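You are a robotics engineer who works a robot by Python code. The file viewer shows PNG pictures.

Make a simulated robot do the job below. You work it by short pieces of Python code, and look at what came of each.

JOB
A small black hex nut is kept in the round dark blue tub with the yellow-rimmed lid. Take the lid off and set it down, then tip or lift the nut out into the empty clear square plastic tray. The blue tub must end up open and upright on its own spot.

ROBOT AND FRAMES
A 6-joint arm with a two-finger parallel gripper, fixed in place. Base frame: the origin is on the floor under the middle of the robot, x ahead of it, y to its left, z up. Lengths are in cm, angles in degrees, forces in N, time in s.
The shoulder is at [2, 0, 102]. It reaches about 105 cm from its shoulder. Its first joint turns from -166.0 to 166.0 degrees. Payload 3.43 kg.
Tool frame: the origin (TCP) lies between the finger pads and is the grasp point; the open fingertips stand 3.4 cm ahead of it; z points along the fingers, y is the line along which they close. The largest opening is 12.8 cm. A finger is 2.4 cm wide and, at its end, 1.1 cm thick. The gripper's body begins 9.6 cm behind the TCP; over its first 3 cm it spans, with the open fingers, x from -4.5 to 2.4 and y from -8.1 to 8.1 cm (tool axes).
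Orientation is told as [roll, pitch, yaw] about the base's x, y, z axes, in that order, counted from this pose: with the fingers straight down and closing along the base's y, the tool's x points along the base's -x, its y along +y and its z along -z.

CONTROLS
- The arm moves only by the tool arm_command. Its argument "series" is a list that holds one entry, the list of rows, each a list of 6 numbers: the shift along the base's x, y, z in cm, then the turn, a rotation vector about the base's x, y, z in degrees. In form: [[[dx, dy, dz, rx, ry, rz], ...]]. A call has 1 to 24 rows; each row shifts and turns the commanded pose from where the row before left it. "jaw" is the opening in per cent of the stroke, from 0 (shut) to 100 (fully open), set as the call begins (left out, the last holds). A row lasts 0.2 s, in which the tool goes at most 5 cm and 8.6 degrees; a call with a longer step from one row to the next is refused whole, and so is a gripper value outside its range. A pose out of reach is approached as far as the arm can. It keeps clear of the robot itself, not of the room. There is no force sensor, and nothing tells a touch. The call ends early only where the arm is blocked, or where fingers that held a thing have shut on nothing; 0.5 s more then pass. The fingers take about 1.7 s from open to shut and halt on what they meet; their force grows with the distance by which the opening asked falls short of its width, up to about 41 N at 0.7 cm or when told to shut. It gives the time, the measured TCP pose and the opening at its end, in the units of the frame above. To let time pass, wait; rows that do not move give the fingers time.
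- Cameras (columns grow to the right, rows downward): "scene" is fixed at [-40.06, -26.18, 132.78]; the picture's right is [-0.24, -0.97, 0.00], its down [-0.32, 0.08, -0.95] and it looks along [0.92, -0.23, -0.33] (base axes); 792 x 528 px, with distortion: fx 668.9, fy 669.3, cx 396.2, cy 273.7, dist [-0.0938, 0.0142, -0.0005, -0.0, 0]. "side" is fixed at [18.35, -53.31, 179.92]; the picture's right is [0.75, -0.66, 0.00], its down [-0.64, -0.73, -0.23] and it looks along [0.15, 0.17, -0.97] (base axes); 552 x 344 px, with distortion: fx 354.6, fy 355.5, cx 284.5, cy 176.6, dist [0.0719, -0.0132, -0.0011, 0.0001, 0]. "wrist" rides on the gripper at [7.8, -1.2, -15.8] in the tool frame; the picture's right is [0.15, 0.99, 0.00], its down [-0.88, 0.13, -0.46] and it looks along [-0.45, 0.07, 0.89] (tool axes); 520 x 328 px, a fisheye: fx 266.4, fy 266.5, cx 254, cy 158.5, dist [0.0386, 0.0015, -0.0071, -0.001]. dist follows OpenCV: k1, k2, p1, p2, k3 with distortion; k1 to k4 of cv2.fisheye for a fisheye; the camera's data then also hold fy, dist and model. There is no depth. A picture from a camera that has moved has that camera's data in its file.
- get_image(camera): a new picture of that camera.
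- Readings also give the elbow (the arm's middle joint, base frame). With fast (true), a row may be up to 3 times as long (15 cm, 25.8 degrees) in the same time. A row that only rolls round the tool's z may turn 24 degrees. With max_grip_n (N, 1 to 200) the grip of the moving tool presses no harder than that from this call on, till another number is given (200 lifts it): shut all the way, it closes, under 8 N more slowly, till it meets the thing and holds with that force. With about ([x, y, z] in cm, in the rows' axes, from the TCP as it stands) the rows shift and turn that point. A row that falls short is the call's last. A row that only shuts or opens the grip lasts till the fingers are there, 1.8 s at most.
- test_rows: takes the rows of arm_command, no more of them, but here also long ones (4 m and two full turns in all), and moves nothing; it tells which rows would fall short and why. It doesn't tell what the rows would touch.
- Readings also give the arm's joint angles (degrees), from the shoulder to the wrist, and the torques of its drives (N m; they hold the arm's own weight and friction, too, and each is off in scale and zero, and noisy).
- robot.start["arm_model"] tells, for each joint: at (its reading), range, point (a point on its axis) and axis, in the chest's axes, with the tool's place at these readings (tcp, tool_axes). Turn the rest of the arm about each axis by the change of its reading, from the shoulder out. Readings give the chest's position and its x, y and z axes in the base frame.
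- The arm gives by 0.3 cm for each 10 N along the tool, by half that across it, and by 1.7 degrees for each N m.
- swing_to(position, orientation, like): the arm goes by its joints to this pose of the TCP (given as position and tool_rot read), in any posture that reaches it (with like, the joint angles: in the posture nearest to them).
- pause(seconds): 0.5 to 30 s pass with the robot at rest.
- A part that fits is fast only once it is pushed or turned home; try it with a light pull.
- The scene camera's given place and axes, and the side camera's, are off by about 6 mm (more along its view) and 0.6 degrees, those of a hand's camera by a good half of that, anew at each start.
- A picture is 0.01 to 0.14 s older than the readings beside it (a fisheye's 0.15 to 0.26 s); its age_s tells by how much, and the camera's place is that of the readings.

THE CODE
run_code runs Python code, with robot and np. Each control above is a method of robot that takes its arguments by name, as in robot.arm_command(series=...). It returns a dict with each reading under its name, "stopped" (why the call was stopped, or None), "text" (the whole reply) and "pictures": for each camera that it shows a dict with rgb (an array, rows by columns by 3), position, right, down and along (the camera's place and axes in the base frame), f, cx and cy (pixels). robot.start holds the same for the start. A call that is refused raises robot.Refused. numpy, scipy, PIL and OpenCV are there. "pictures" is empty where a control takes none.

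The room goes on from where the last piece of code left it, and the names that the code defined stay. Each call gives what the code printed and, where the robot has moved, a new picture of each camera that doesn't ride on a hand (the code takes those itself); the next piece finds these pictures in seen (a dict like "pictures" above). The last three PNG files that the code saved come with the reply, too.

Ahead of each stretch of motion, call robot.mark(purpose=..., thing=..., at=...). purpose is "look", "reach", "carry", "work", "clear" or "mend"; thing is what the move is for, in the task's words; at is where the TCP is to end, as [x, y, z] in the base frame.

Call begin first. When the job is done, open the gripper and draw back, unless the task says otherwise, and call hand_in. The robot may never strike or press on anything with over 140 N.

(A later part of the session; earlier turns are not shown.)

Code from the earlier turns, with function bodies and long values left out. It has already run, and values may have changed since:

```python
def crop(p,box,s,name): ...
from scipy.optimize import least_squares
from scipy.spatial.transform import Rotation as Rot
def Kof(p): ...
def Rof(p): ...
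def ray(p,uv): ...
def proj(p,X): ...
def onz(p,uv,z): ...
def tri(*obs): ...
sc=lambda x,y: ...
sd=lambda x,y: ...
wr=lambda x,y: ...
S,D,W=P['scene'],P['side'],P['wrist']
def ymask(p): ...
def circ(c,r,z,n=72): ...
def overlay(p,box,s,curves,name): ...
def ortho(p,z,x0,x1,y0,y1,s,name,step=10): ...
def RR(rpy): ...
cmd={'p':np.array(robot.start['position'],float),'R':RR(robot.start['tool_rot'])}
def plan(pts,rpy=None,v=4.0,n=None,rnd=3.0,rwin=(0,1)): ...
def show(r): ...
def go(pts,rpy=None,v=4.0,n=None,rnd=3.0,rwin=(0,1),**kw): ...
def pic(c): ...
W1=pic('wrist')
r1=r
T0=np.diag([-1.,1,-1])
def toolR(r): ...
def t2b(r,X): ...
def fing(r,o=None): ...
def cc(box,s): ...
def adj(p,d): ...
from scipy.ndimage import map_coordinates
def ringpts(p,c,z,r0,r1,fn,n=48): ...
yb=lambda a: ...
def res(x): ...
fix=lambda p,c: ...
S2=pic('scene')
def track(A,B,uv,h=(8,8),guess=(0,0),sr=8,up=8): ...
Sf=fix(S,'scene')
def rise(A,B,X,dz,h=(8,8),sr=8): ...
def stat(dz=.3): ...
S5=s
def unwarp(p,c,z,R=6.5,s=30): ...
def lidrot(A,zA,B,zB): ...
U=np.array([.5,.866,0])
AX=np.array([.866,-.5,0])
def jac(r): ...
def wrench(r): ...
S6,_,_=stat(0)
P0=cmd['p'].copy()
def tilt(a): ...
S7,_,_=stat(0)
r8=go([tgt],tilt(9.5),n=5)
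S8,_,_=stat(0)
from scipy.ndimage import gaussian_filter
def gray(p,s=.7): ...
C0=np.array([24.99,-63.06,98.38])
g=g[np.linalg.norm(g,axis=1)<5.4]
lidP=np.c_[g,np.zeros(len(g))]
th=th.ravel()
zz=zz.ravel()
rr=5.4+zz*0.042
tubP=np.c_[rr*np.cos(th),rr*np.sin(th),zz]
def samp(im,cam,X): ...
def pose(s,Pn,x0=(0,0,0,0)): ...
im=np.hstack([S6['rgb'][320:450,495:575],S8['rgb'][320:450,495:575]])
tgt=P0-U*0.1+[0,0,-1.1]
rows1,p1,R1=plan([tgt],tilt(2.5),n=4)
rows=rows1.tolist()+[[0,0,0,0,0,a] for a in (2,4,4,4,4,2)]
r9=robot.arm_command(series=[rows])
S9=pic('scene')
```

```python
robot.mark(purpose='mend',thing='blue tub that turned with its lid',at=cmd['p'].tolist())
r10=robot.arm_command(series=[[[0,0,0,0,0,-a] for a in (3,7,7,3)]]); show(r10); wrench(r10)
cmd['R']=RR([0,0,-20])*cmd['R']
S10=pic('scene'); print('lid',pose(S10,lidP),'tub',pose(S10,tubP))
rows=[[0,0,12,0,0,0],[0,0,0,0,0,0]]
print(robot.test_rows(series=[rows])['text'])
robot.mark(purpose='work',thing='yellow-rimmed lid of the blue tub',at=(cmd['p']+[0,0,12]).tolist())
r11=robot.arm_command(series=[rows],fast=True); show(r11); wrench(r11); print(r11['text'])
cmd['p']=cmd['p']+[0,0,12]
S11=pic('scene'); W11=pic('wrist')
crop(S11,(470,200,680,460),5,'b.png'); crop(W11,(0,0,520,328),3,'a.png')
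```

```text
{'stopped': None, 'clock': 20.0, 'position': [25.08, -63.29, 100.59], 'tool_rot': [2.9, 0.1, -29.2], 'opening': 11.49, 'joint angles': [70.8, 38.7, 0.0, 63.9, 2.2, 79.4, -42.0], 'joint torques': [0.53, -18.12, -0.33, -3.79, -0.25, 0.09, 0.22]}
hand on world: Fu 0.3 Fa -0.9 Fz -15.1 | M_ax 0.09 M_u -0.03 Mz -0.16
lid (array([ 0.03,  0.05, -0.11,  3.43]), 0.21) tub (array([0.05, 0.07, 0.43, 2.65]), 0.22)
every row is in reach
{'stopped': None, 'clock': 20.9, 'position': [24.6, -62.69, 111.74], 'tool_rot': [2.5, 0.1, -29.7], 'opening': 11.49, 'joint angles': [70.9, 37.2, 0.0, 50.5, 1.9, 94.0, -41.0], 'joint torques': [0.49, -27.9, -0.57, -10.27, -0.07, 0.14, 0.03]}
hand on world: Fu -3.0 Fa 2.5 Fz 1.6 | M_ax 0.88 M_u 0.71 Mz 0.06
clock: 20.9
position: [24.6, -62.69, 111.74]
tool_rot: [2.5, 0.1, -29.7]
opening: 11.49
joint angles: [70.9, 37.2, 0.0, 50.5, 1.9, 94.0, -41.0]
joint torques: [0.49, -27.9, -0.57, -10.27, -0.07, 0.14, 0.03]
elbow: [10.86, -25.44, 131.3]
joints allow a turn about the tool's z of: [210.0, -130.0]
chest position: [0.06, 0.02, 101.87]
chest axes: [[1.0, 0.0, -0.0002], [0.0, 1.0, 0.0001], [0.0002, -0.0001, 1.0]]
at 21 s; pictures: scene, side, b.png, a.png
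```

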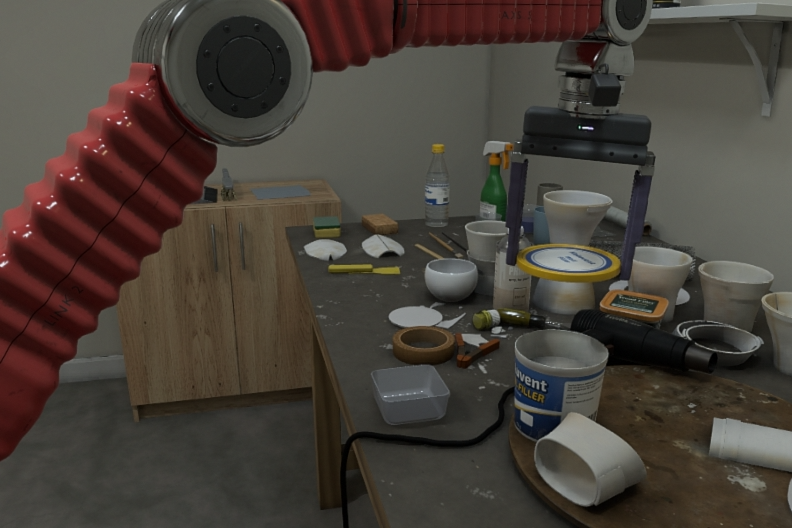

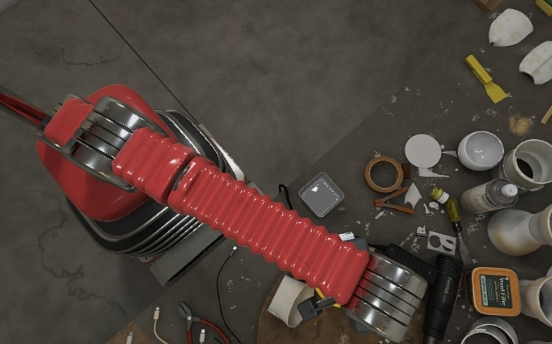

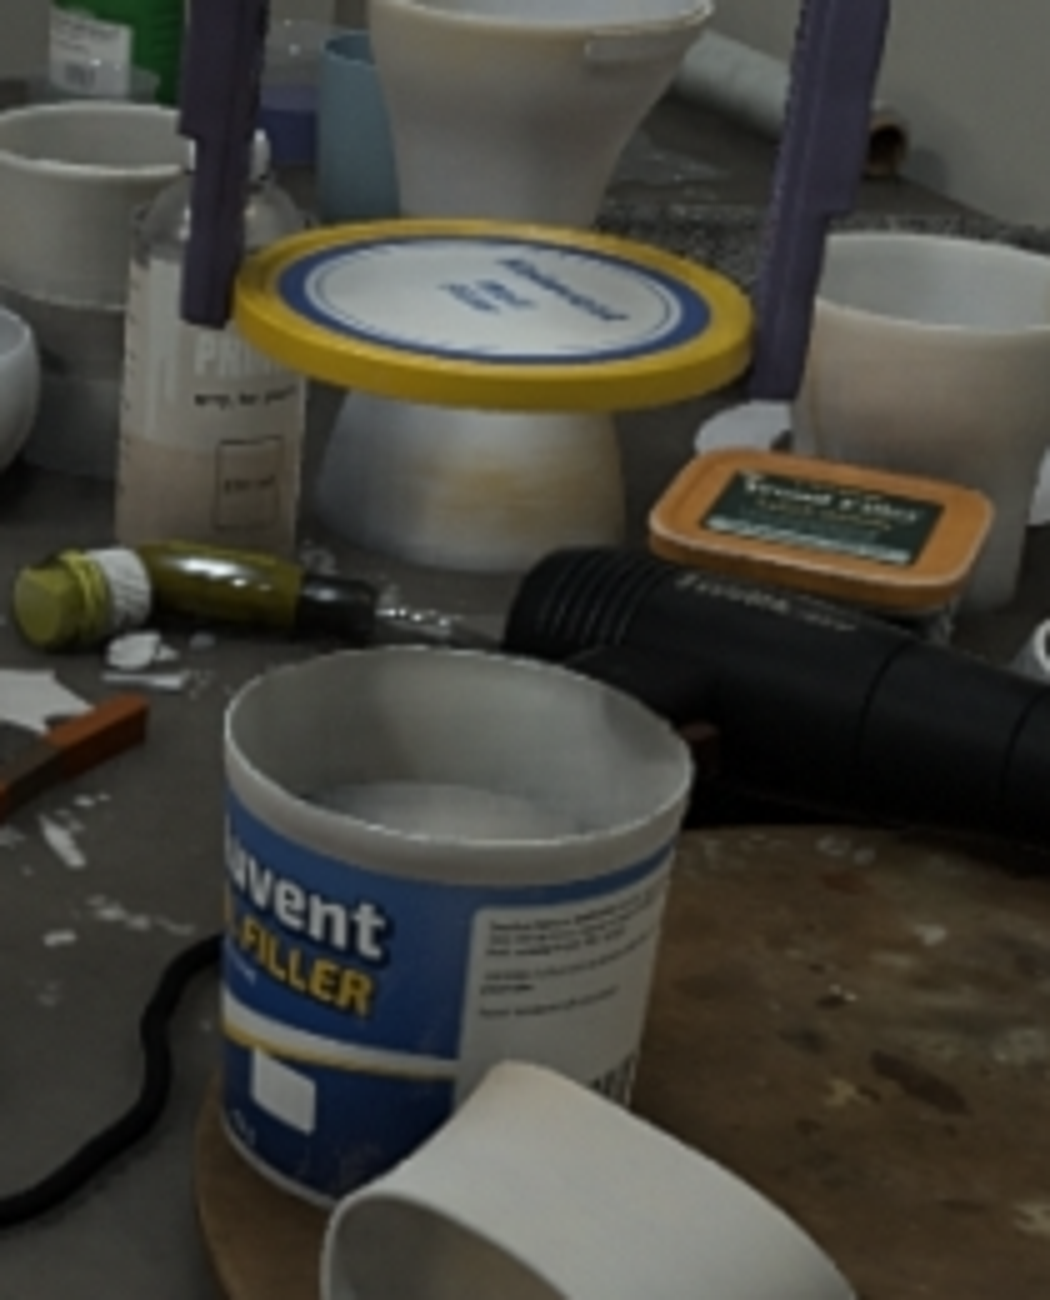

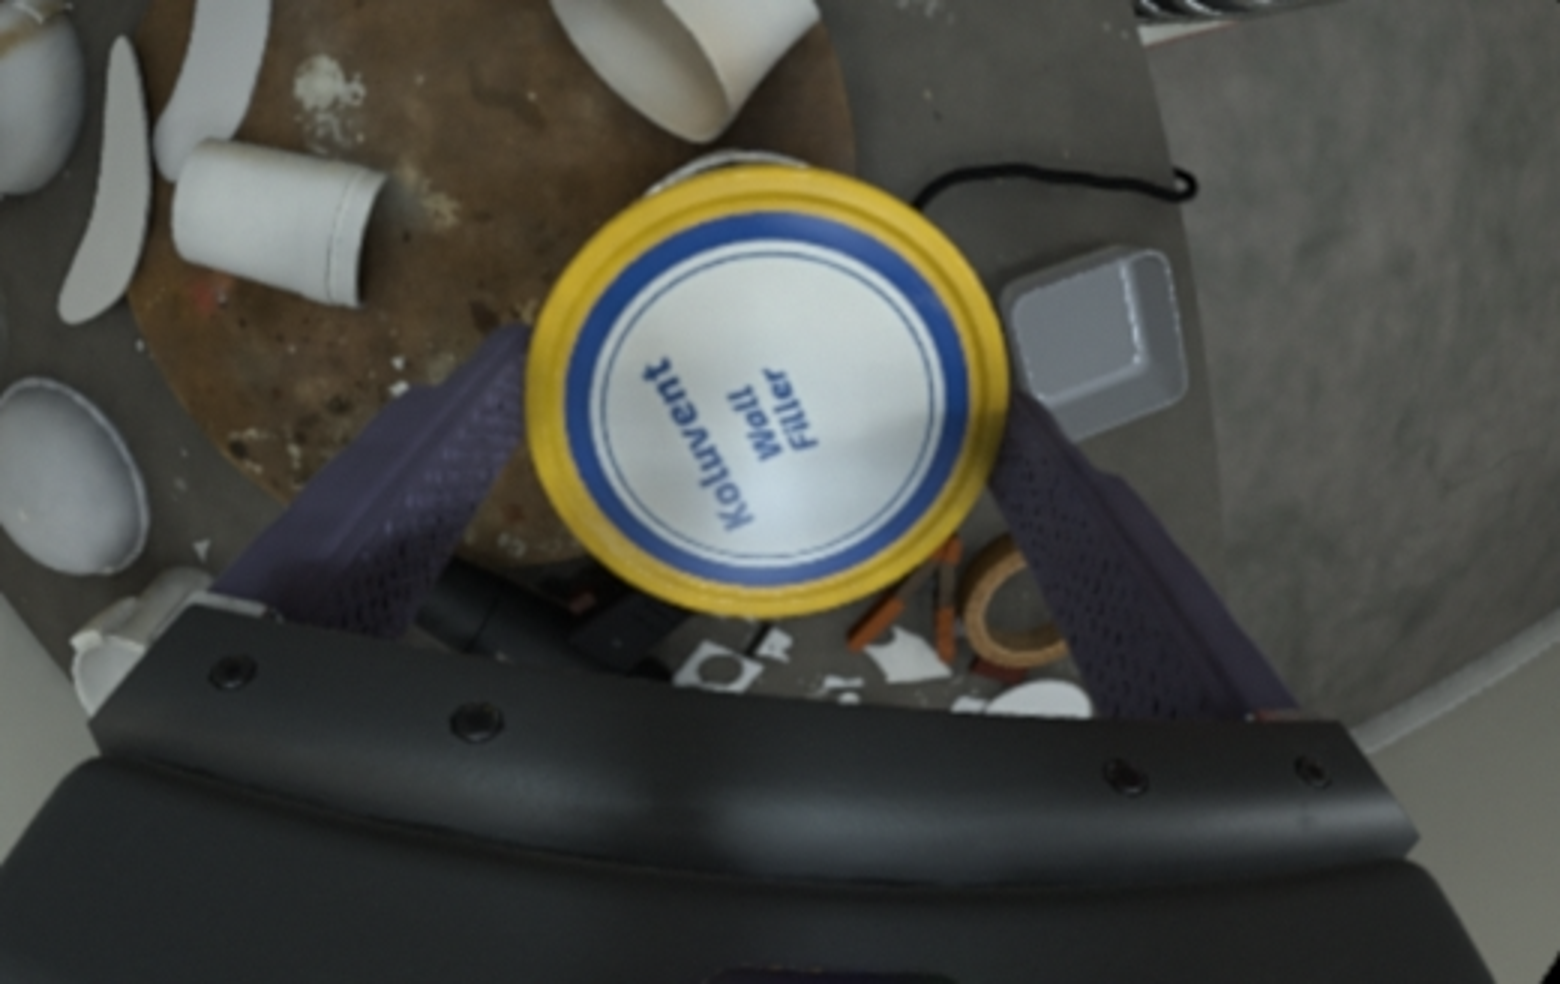

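```python
camT=toolR(r1).T@(W1['position']-np.array(r1['position'])); camR=Rof(W1)@toolR(r1)
def tcp_from(w):
    Rt=Rof(w).T@camR; return w['position']-Rt@camT, Rot.from_matrix(Rt@T0).as_euler('xyz',degrees=True)
W11=pic('wrist'); S11=pic('scene'); D11=pic('side'); pt,rt=tcp_from(W11); print(pt,rt,cmd['p'],cmd['R'].as_euler('xyz',degrees=True))
def fitlid(w,s,c):
    w=fix(w,'wrist'); s=fix(s,'scene')
    E=[(w,ringpts(w,c,c[2],4.0,5.6,yb)),(s,ringpts(s,c,c[2],3.9,5.9,yb))]
    def f(x):
        n=Rot.from_rotvec([x[3],x[4],0],degrees=True).apply([0,0,1]); o=[]
        for p,uv in E:
            d=ray(p,uv); q=p['position']+d*(((x[:3]-p['position'])@n)/(d@n))[:,None]; o.append(np.linalg.norm(q-x[:3],axis=1)-4.86)
        return np.concatenate(o)
    o=least_squares(f,np.r_[c,0,0],loss='soft_l1',f_scale=.05); return o.x,np.median(abs(o.fun))
L,e=fitlid(W11,S11,pt+[.1,.1,-2.2]); print(L,e,L[:3]-pt)
place=np.array([18.7,-46.6])
fk={'position':[*place,89.3],'tool_rot':[0,0,-30],'opening':12.8}
overlay(fix(D,'side'),(210,160,380,340),6,[circ(place,5.85,85.9),fing(fk)],'a.png')
overlay(fix(S11,'scene'),(330,330,680,528),4,[circ(place,5.85,85.9),fing(fk)],'b.png')
```

```text
[ 24.65 -62.67 111.47] [  2.52   0.12 -29.77] [ 24.95 -63.21 111.65] [  2.5  -0.  -30. ]
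[ 24.63 -62.54 109.42  -0.43   0.1 ] 0.031409985353084036 [-0.02  0.13 -2.05]
at 21 s; pictures: a.png, b.png
```

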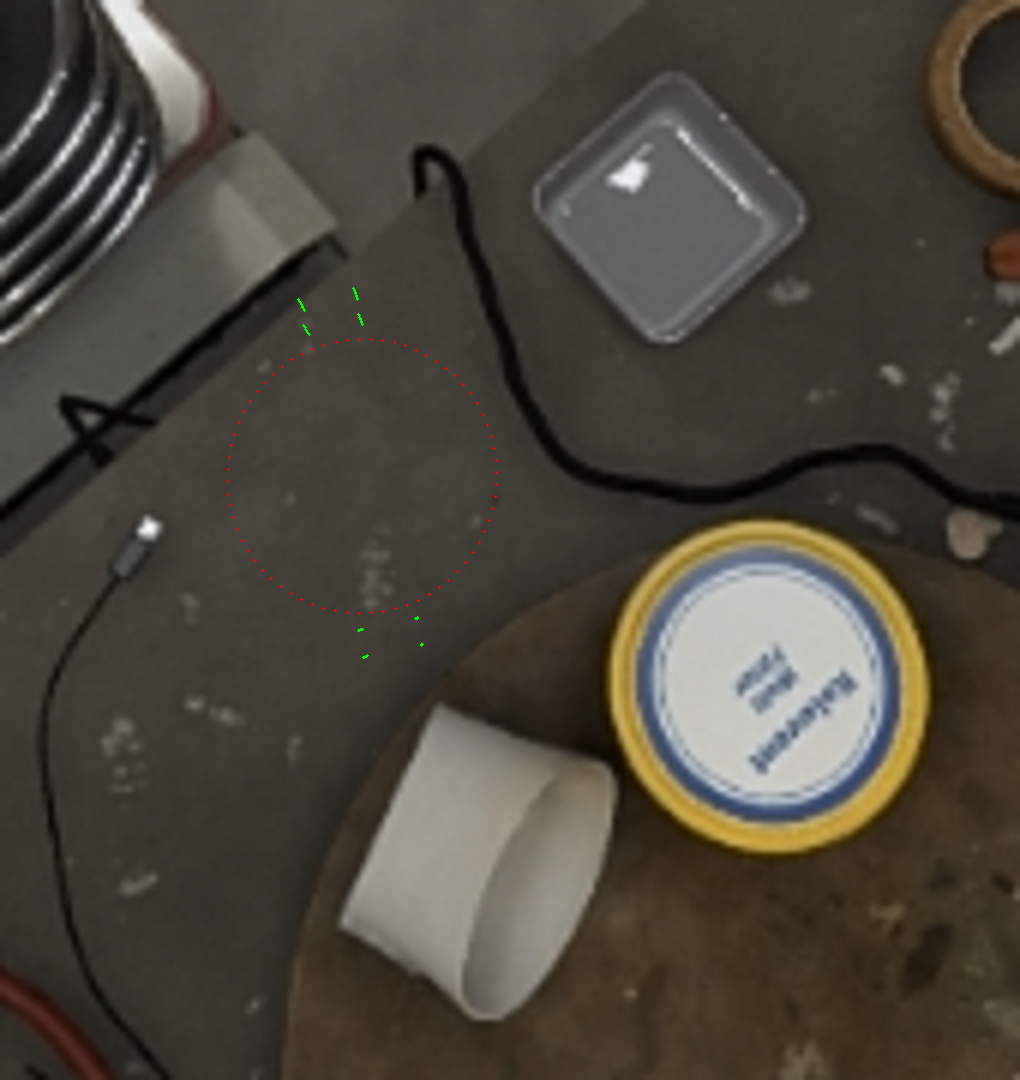

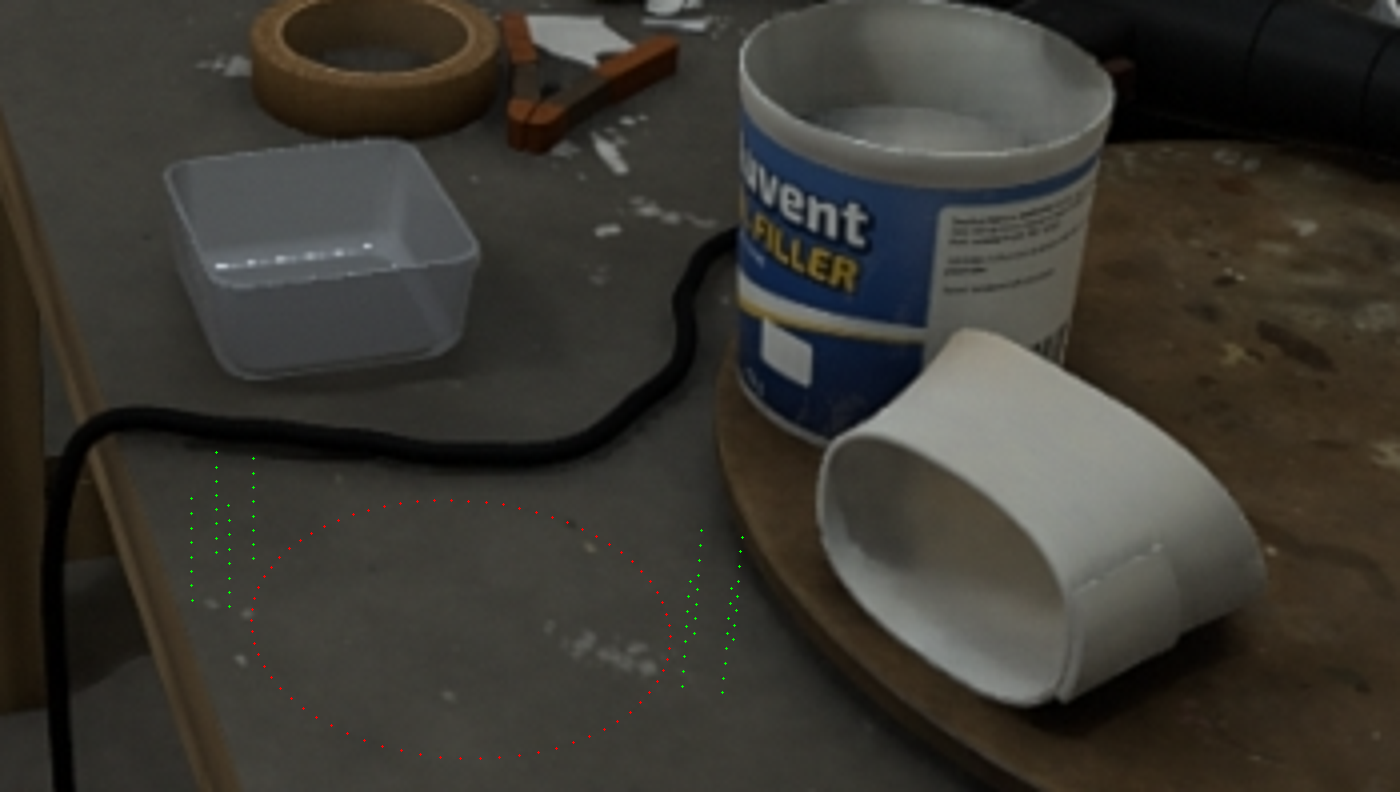

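```python
cmd['p']=np.array([24.63,-62.68,111.6])
tgt=[18.5,-46.4,89.45]
robot.mark(purpose='carry',thing='yellow-rimmed lid of the blue tub',at=tgt)
r12=go([[18.5,-46.4,102],tgt],[0,0,-30],v=3.5,rnd=7,rwin=(0,.6)); wrench(r12)
S12=pic('scene'); W12=pic('wrist'); D12=pic('side')
overlay(fix(S12,'scene'),(350,400,560,528),7,[circ(tgt,5.85,85.9),fing(r12)],'b.png'); crop(W12,(0,0,520,328),3,'a.png'); crop(D12,(295,235,385,325),10,'c.png')
```

```text
{'stopped': None, 'clock': 23.8, 'position': [18.65, -46.79, 89.68], 'tool_rot': [0.1, -0.1, -29.8], 'opening': 11.49, 'joint angles': [70.5, 19.3, 0.0, 111.9, 0.2, 48.8, -40.8], 'joint torques': [0.7, -20.52, -0.33, -8.15, -0.11, -0.07, 0.01]}
hand on world: Fu -7.6 Fa 6.9 Fz -13.1 | M_ax 1.95 M_u 1.66 Mz 0.06
at 24 s; pictures: scene, side, b.png, a.png, c.png
```

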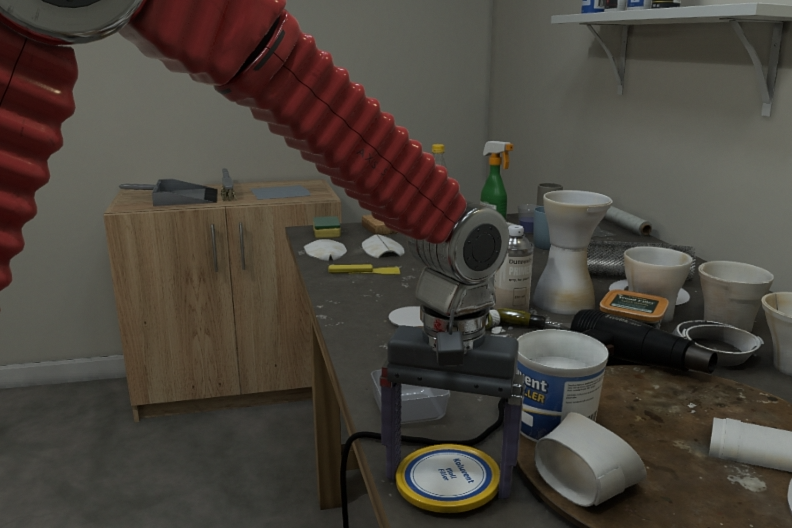

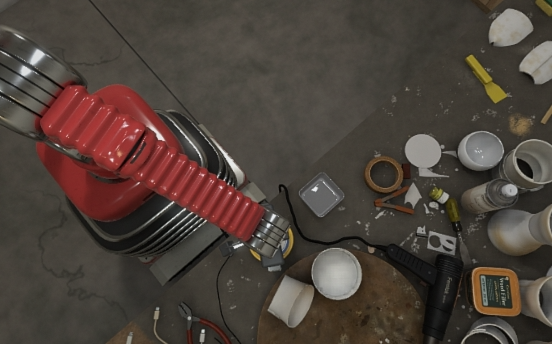

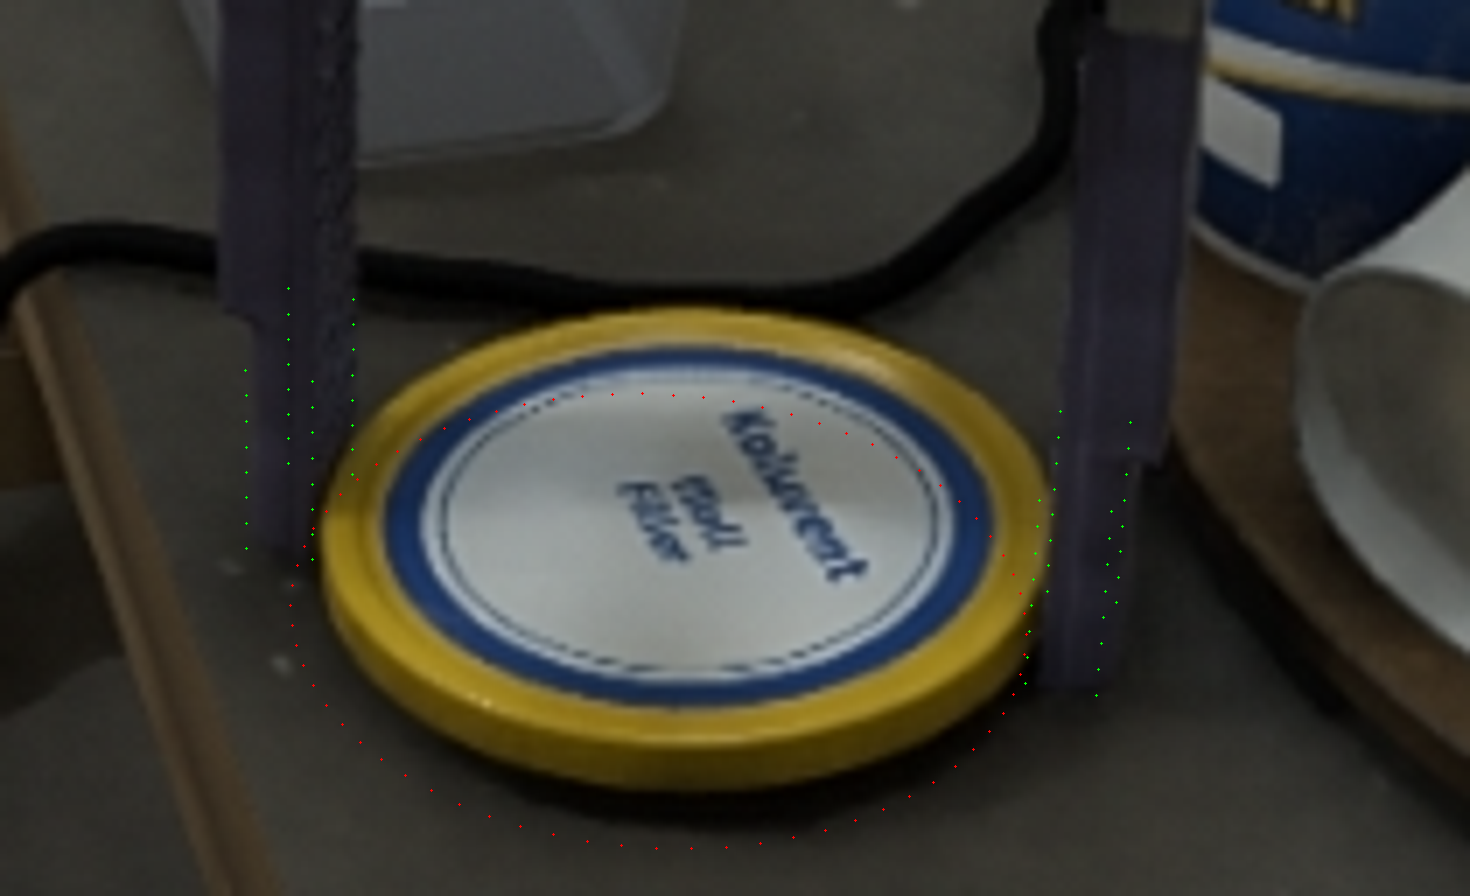

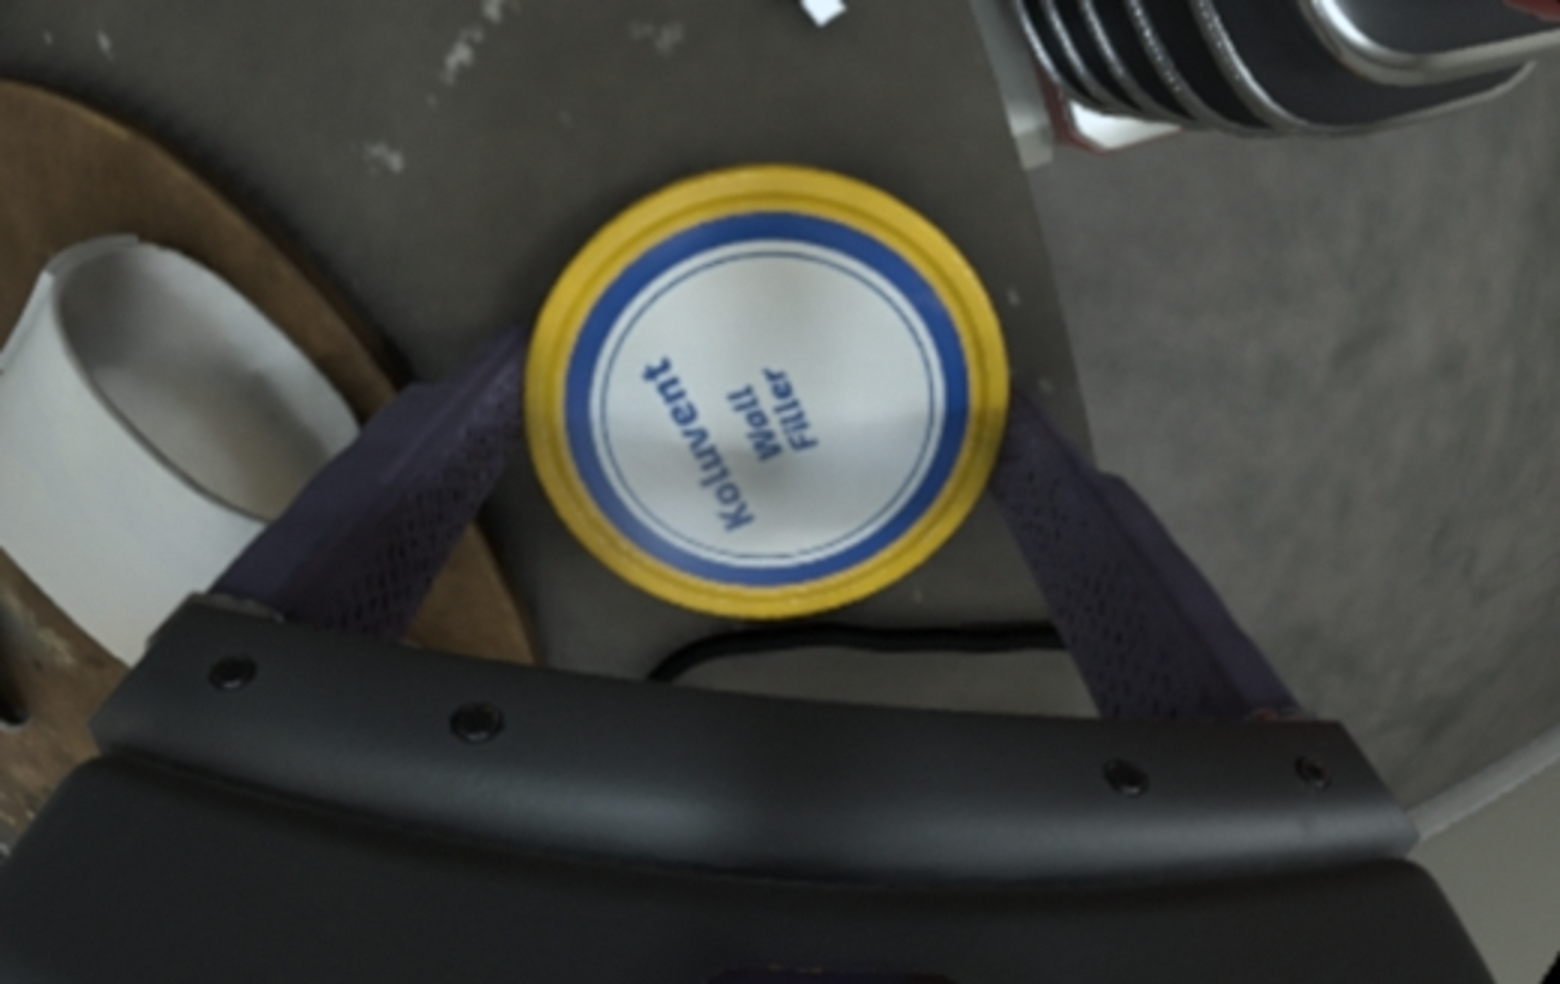

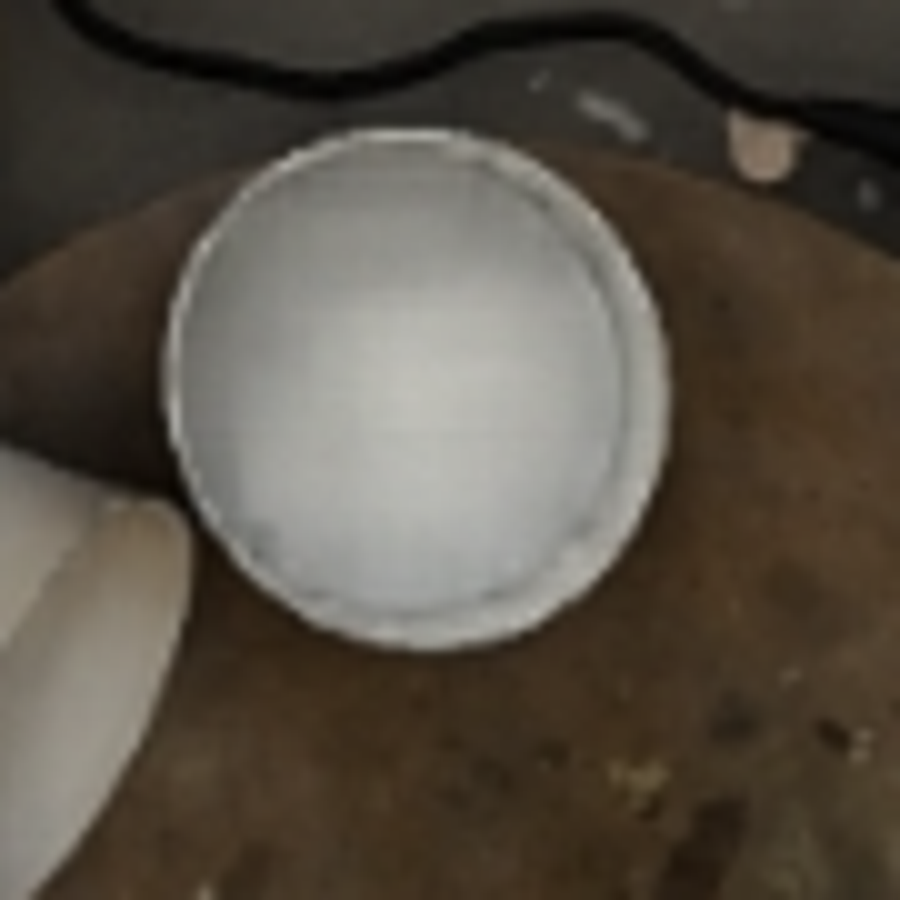

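```python
def avg(c,n=6):
    L=[pic(c) for _ in range(n)]; p=dict(L[0]); p['rgb']=np.mean([q['rgb'] for q in L],0).round().astype(np.uint8); return p
D12=avg('side'); S12=avg('scene')
br=lambda a,g=0.6:(255*(a/255.)**g).astype(np.uint8)
im=np.vstack([D['rgb'][160:344,200:500],D12['rgb'][160:344,200:500]]); crop(br(im),(0,0,300,368),4,'a.png')
crop(S12,(505,320,620,385),13,'b.png')
im=np.vstack([S['rgb'][300:528,340:792],S12['rgb'][300:528,340:792]]); crop(br(im),(0,0,452,456),3,'c.png')
```

```text
at 24 s; pictures: a.png, b.png, c.png
```

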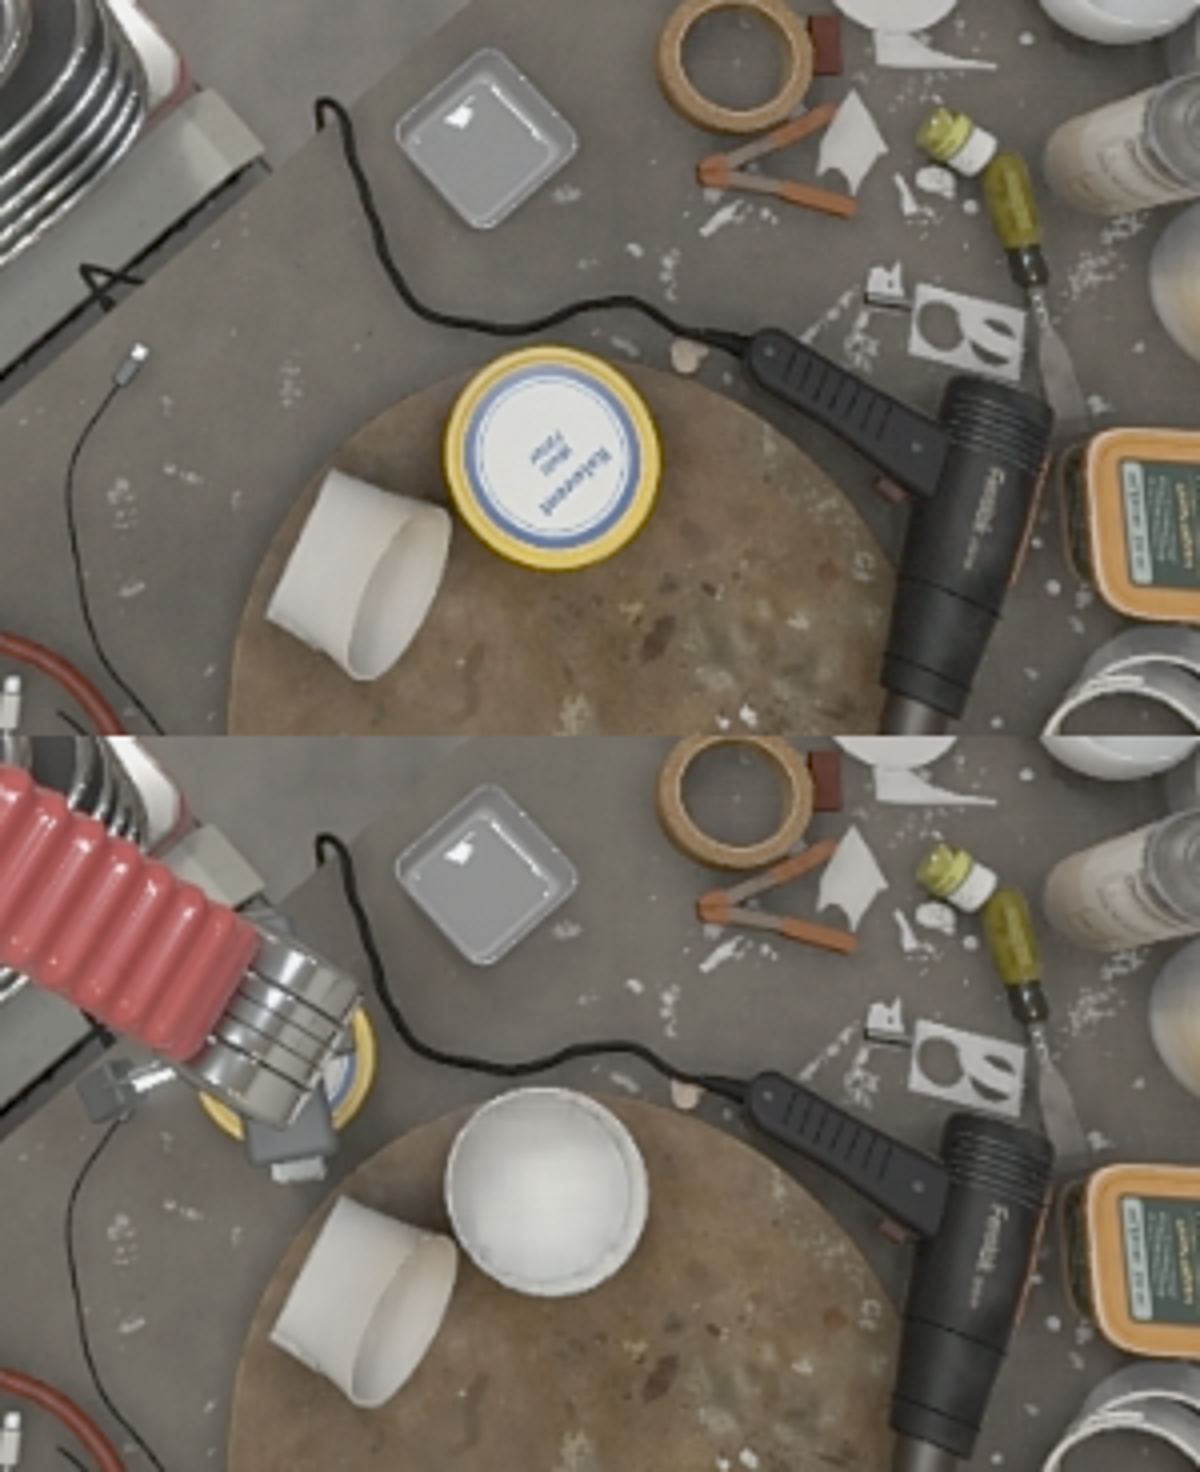

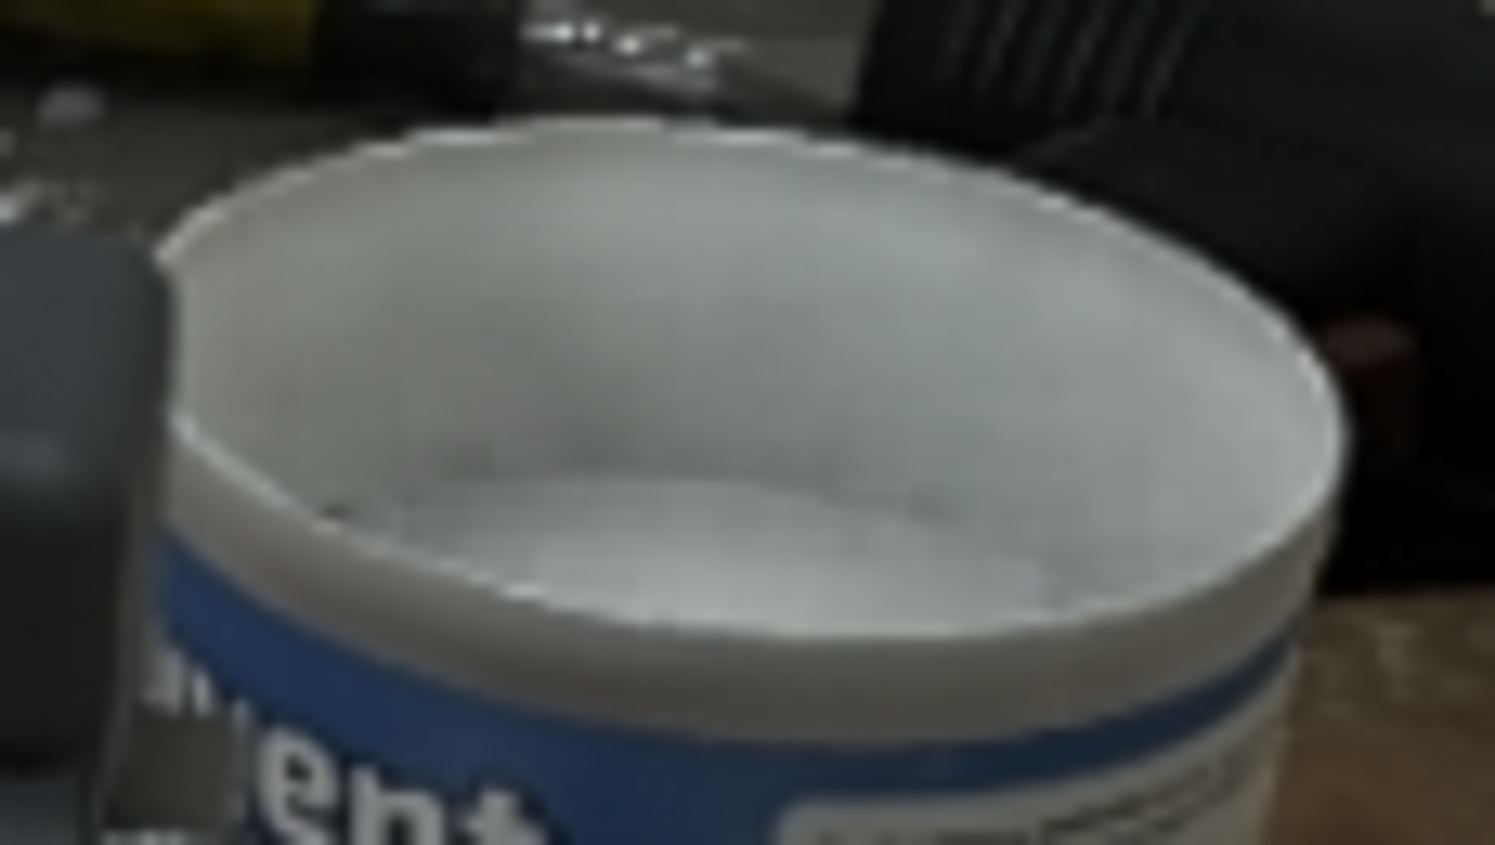

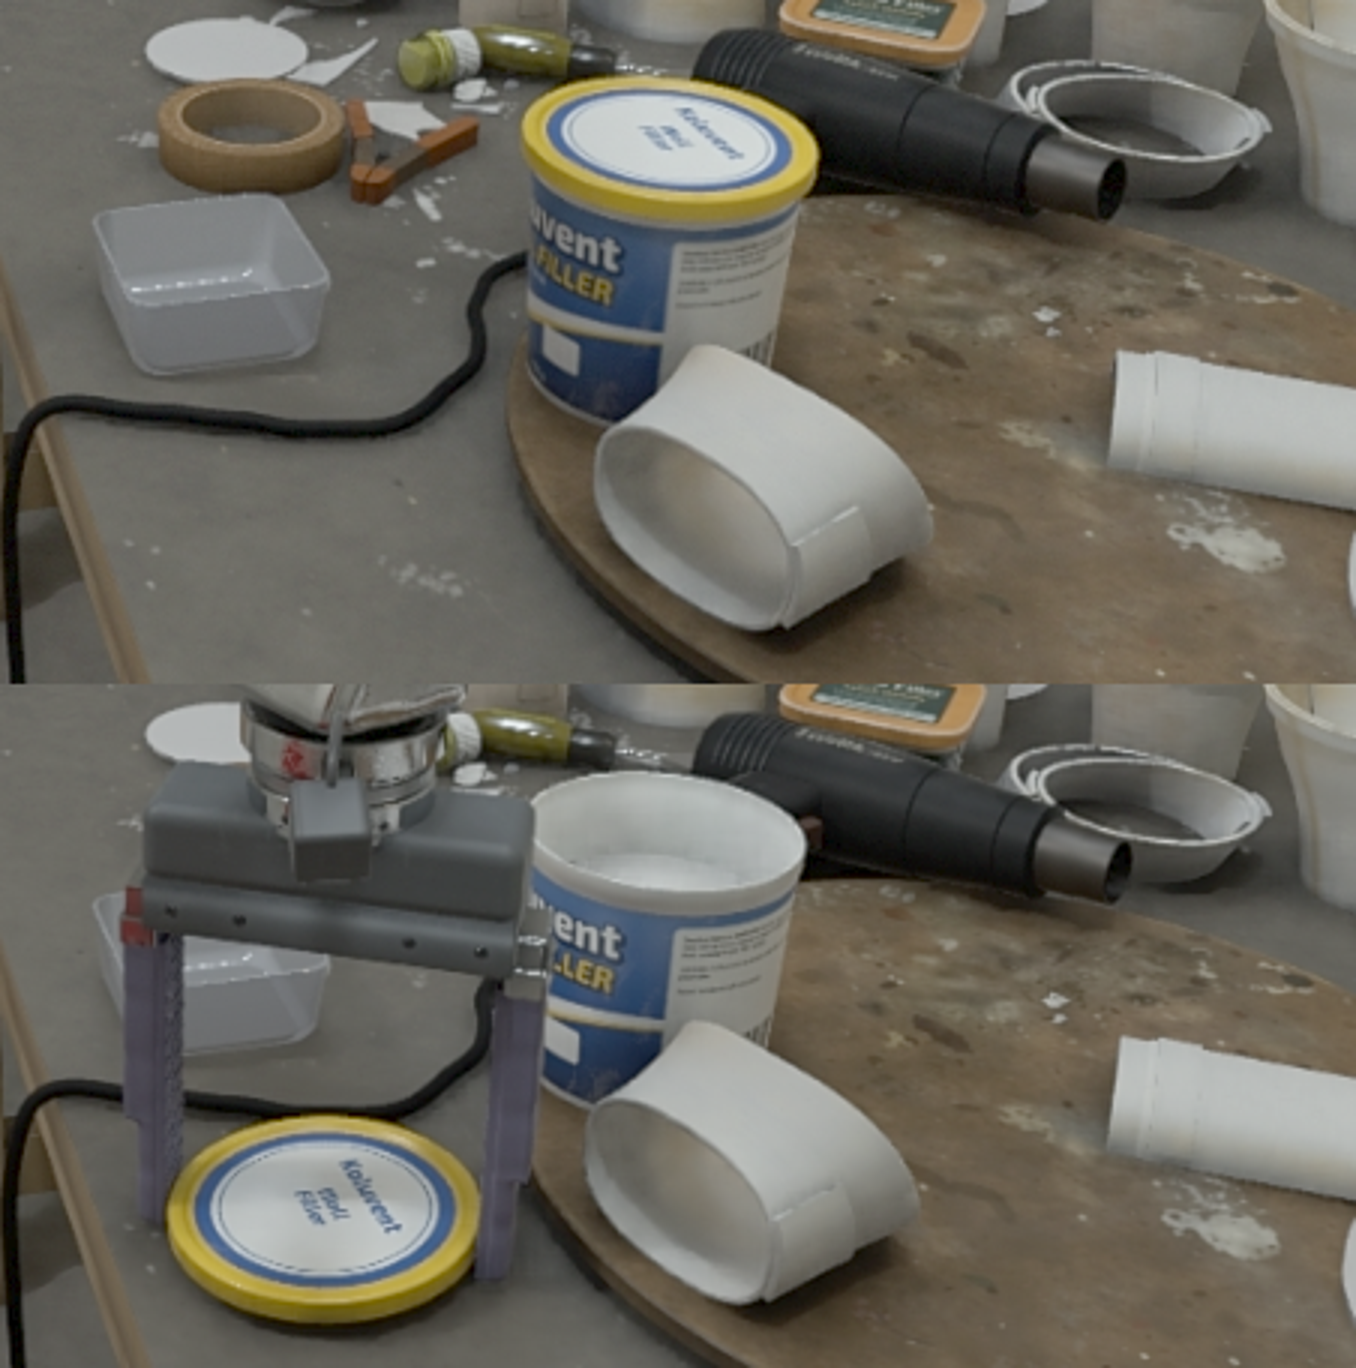

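```python
s13=cc((505,320),13); dd=cc((295,235),10); Df=fix(D,'side')
q=onz(Df,[dd(170,390),dd(665,390),dd(415,133),dd(420,648)],98.1); TC=q.mean(0); print(q,TC)
d=ray(Sf,s13(335,513))[0]
for z in np.arange(93.5,98,.5):
    p=onz(Sf,s13(335,513),z)[0]; print(z,p,np.linalg.norm(p[:2]-TC[:2]).round(2),np.degrees(np.arctan2(*(p-TC)[1::-1])).round(0), '| filler edge r',np.linalg.norm(onz(Sf,s13(660,478),z)[0][:2]-TC[:2]).round(2))
crop(D12,(305,242,370,305),16,'a.png'); crop(S11,(505,320,620,385),13,'b.png')
```

```text
[[ 20.65 -59.36  98.1 ]
 [ 28.89 -66.51  98.1 ]
 [ 28.54 -58.88  98.1 ]
 [ 21.14 -66.86  98.1 ]] [ 24.81 -62.9   98.1 ]
93.5 [ 31.57 -62.28  93.5 ] 6.79 5.0 | filler edge r 7.3
94.0 [ 30.64 -61.82  94.  ] 5.94 11.0 | filler edge r 6.25
94.5 [ 29.72 -61.36  94.5 ] 5.15 17.0 | filler edge r 5.2
95.0 [ 28.79 -60.89  95.  ] 4.46 27.0 | filler edge r 4.16
95.5 [ 27.87 -60.43  95.5 ] 3.94 39.0 | filler edge r 3.12
96.0 [ 26.94 -59.96  96.  ] 3.63 54.0 | filler edge r 2.1
96.5 [ 26.02 -59.5   96.5 ] 3.61 70.0 | filler edge r 1.14
97.0 [ 25.09 -59.04  97.  ] 3.88 86.0 | filler edge r 0.65
97.5 [ 24.17 -58.57  97.5 ] 4.38 98.0 | filler edge r 1.34
at 24 s; pictures: a.png, b.png
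```

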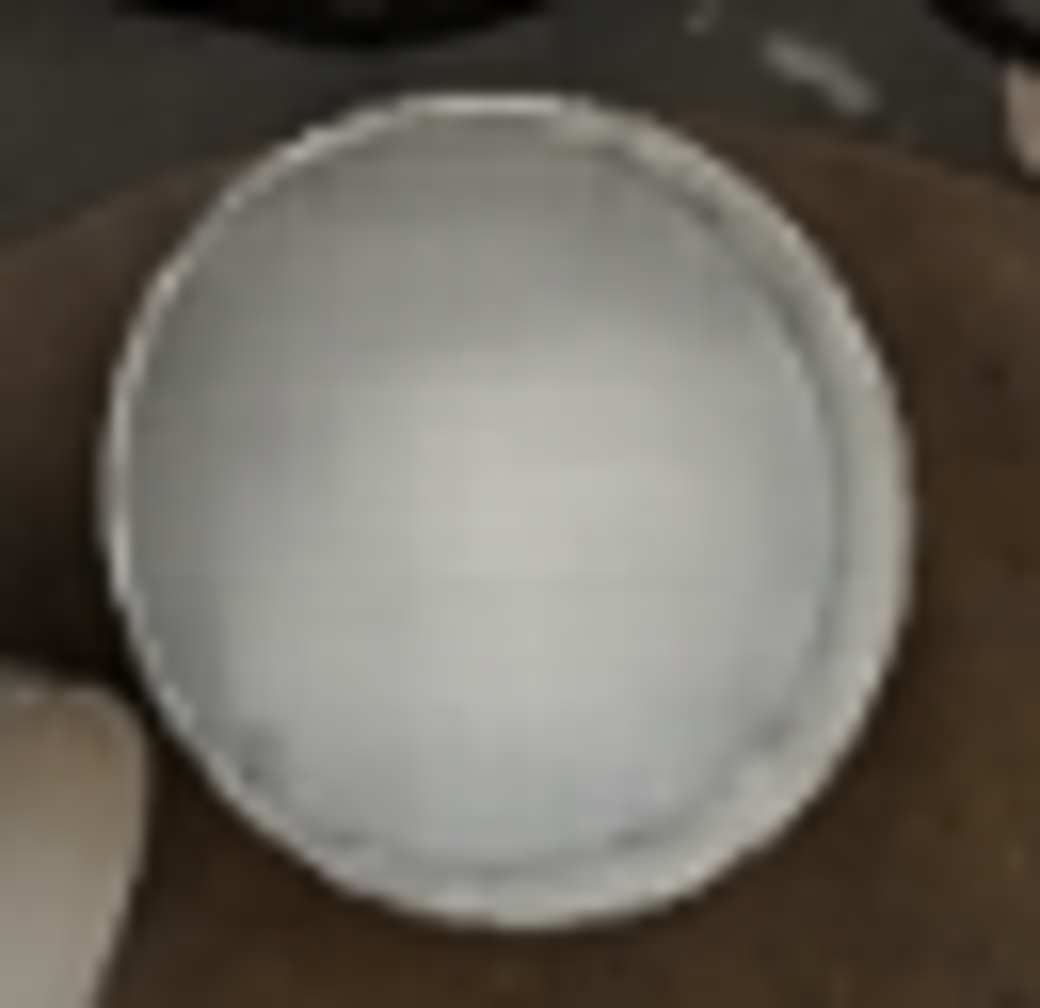

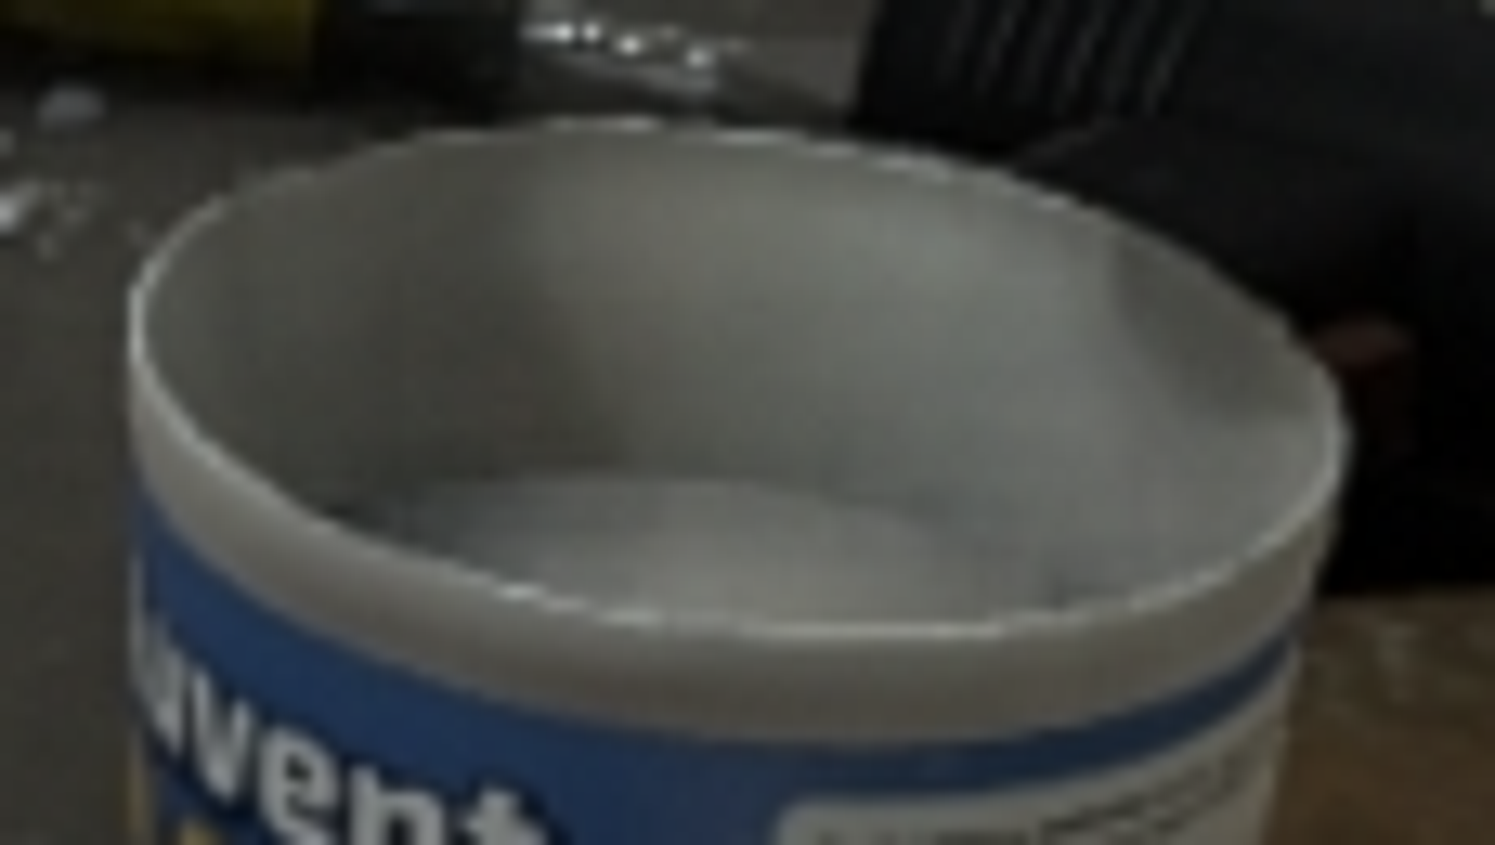

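```python
cmd['p']=np.array([18.68,-46.8,89.6])
robot.mark(purpose='clear',thing='yellow-rimmed lid of the blue tub',at=[18.68,-46.8,89.35])
r=robot.arm_command(series=[[[0,0,-.25,0,0,0],[0]*6,[0]*6]],jaw=98); show(r); cmd['p'][2]-=.25
tgt=[28.2,-64.4,105]
robot.mark(purpose='reach',thing='black hex nut in the blue tub',at=tgt)
r13=go([[18.68,-46.8,106],tgt],[0,0,-30],v=4.2,rnd=5)
W13=avg('wrist'); S13=pic('scene')
crop(W13,(0,0,520,328),3,'a.png'); crop(W13,(170,0,330,140),8,'b.png')
```

```text
{'stopped': None, 'clock': 24.7, 'position': [18.6, -46.94, 89.44], 'tool_rot': [0.0, -0.1, -29.8], 'opening': 12.5, 'joint angles': [70.5, 19.4, 0.0, 112.1, 0.1, 48.5, -40.7], 'joint torques': [0.54, -20.07, -0.38, -8.04, -0.13, 0.0, 0.05]}
{'stopped': None, 'clock': 27.6, 'position': [28.38, -64.66, 105.09], 'tool_rot': [0.1, 0.0, -29.8], 'opening': 12.5, 'joint angles': [67.8, 41.5, 0.0, 52.5, 0.1, 86.0, -38.0], 'joint torques': [0.08, -29.15, -0.47, -10.24, -0.08, -0.07, 0.07]}
at 28 s; pictures: scene, side, a.png, b.png
```

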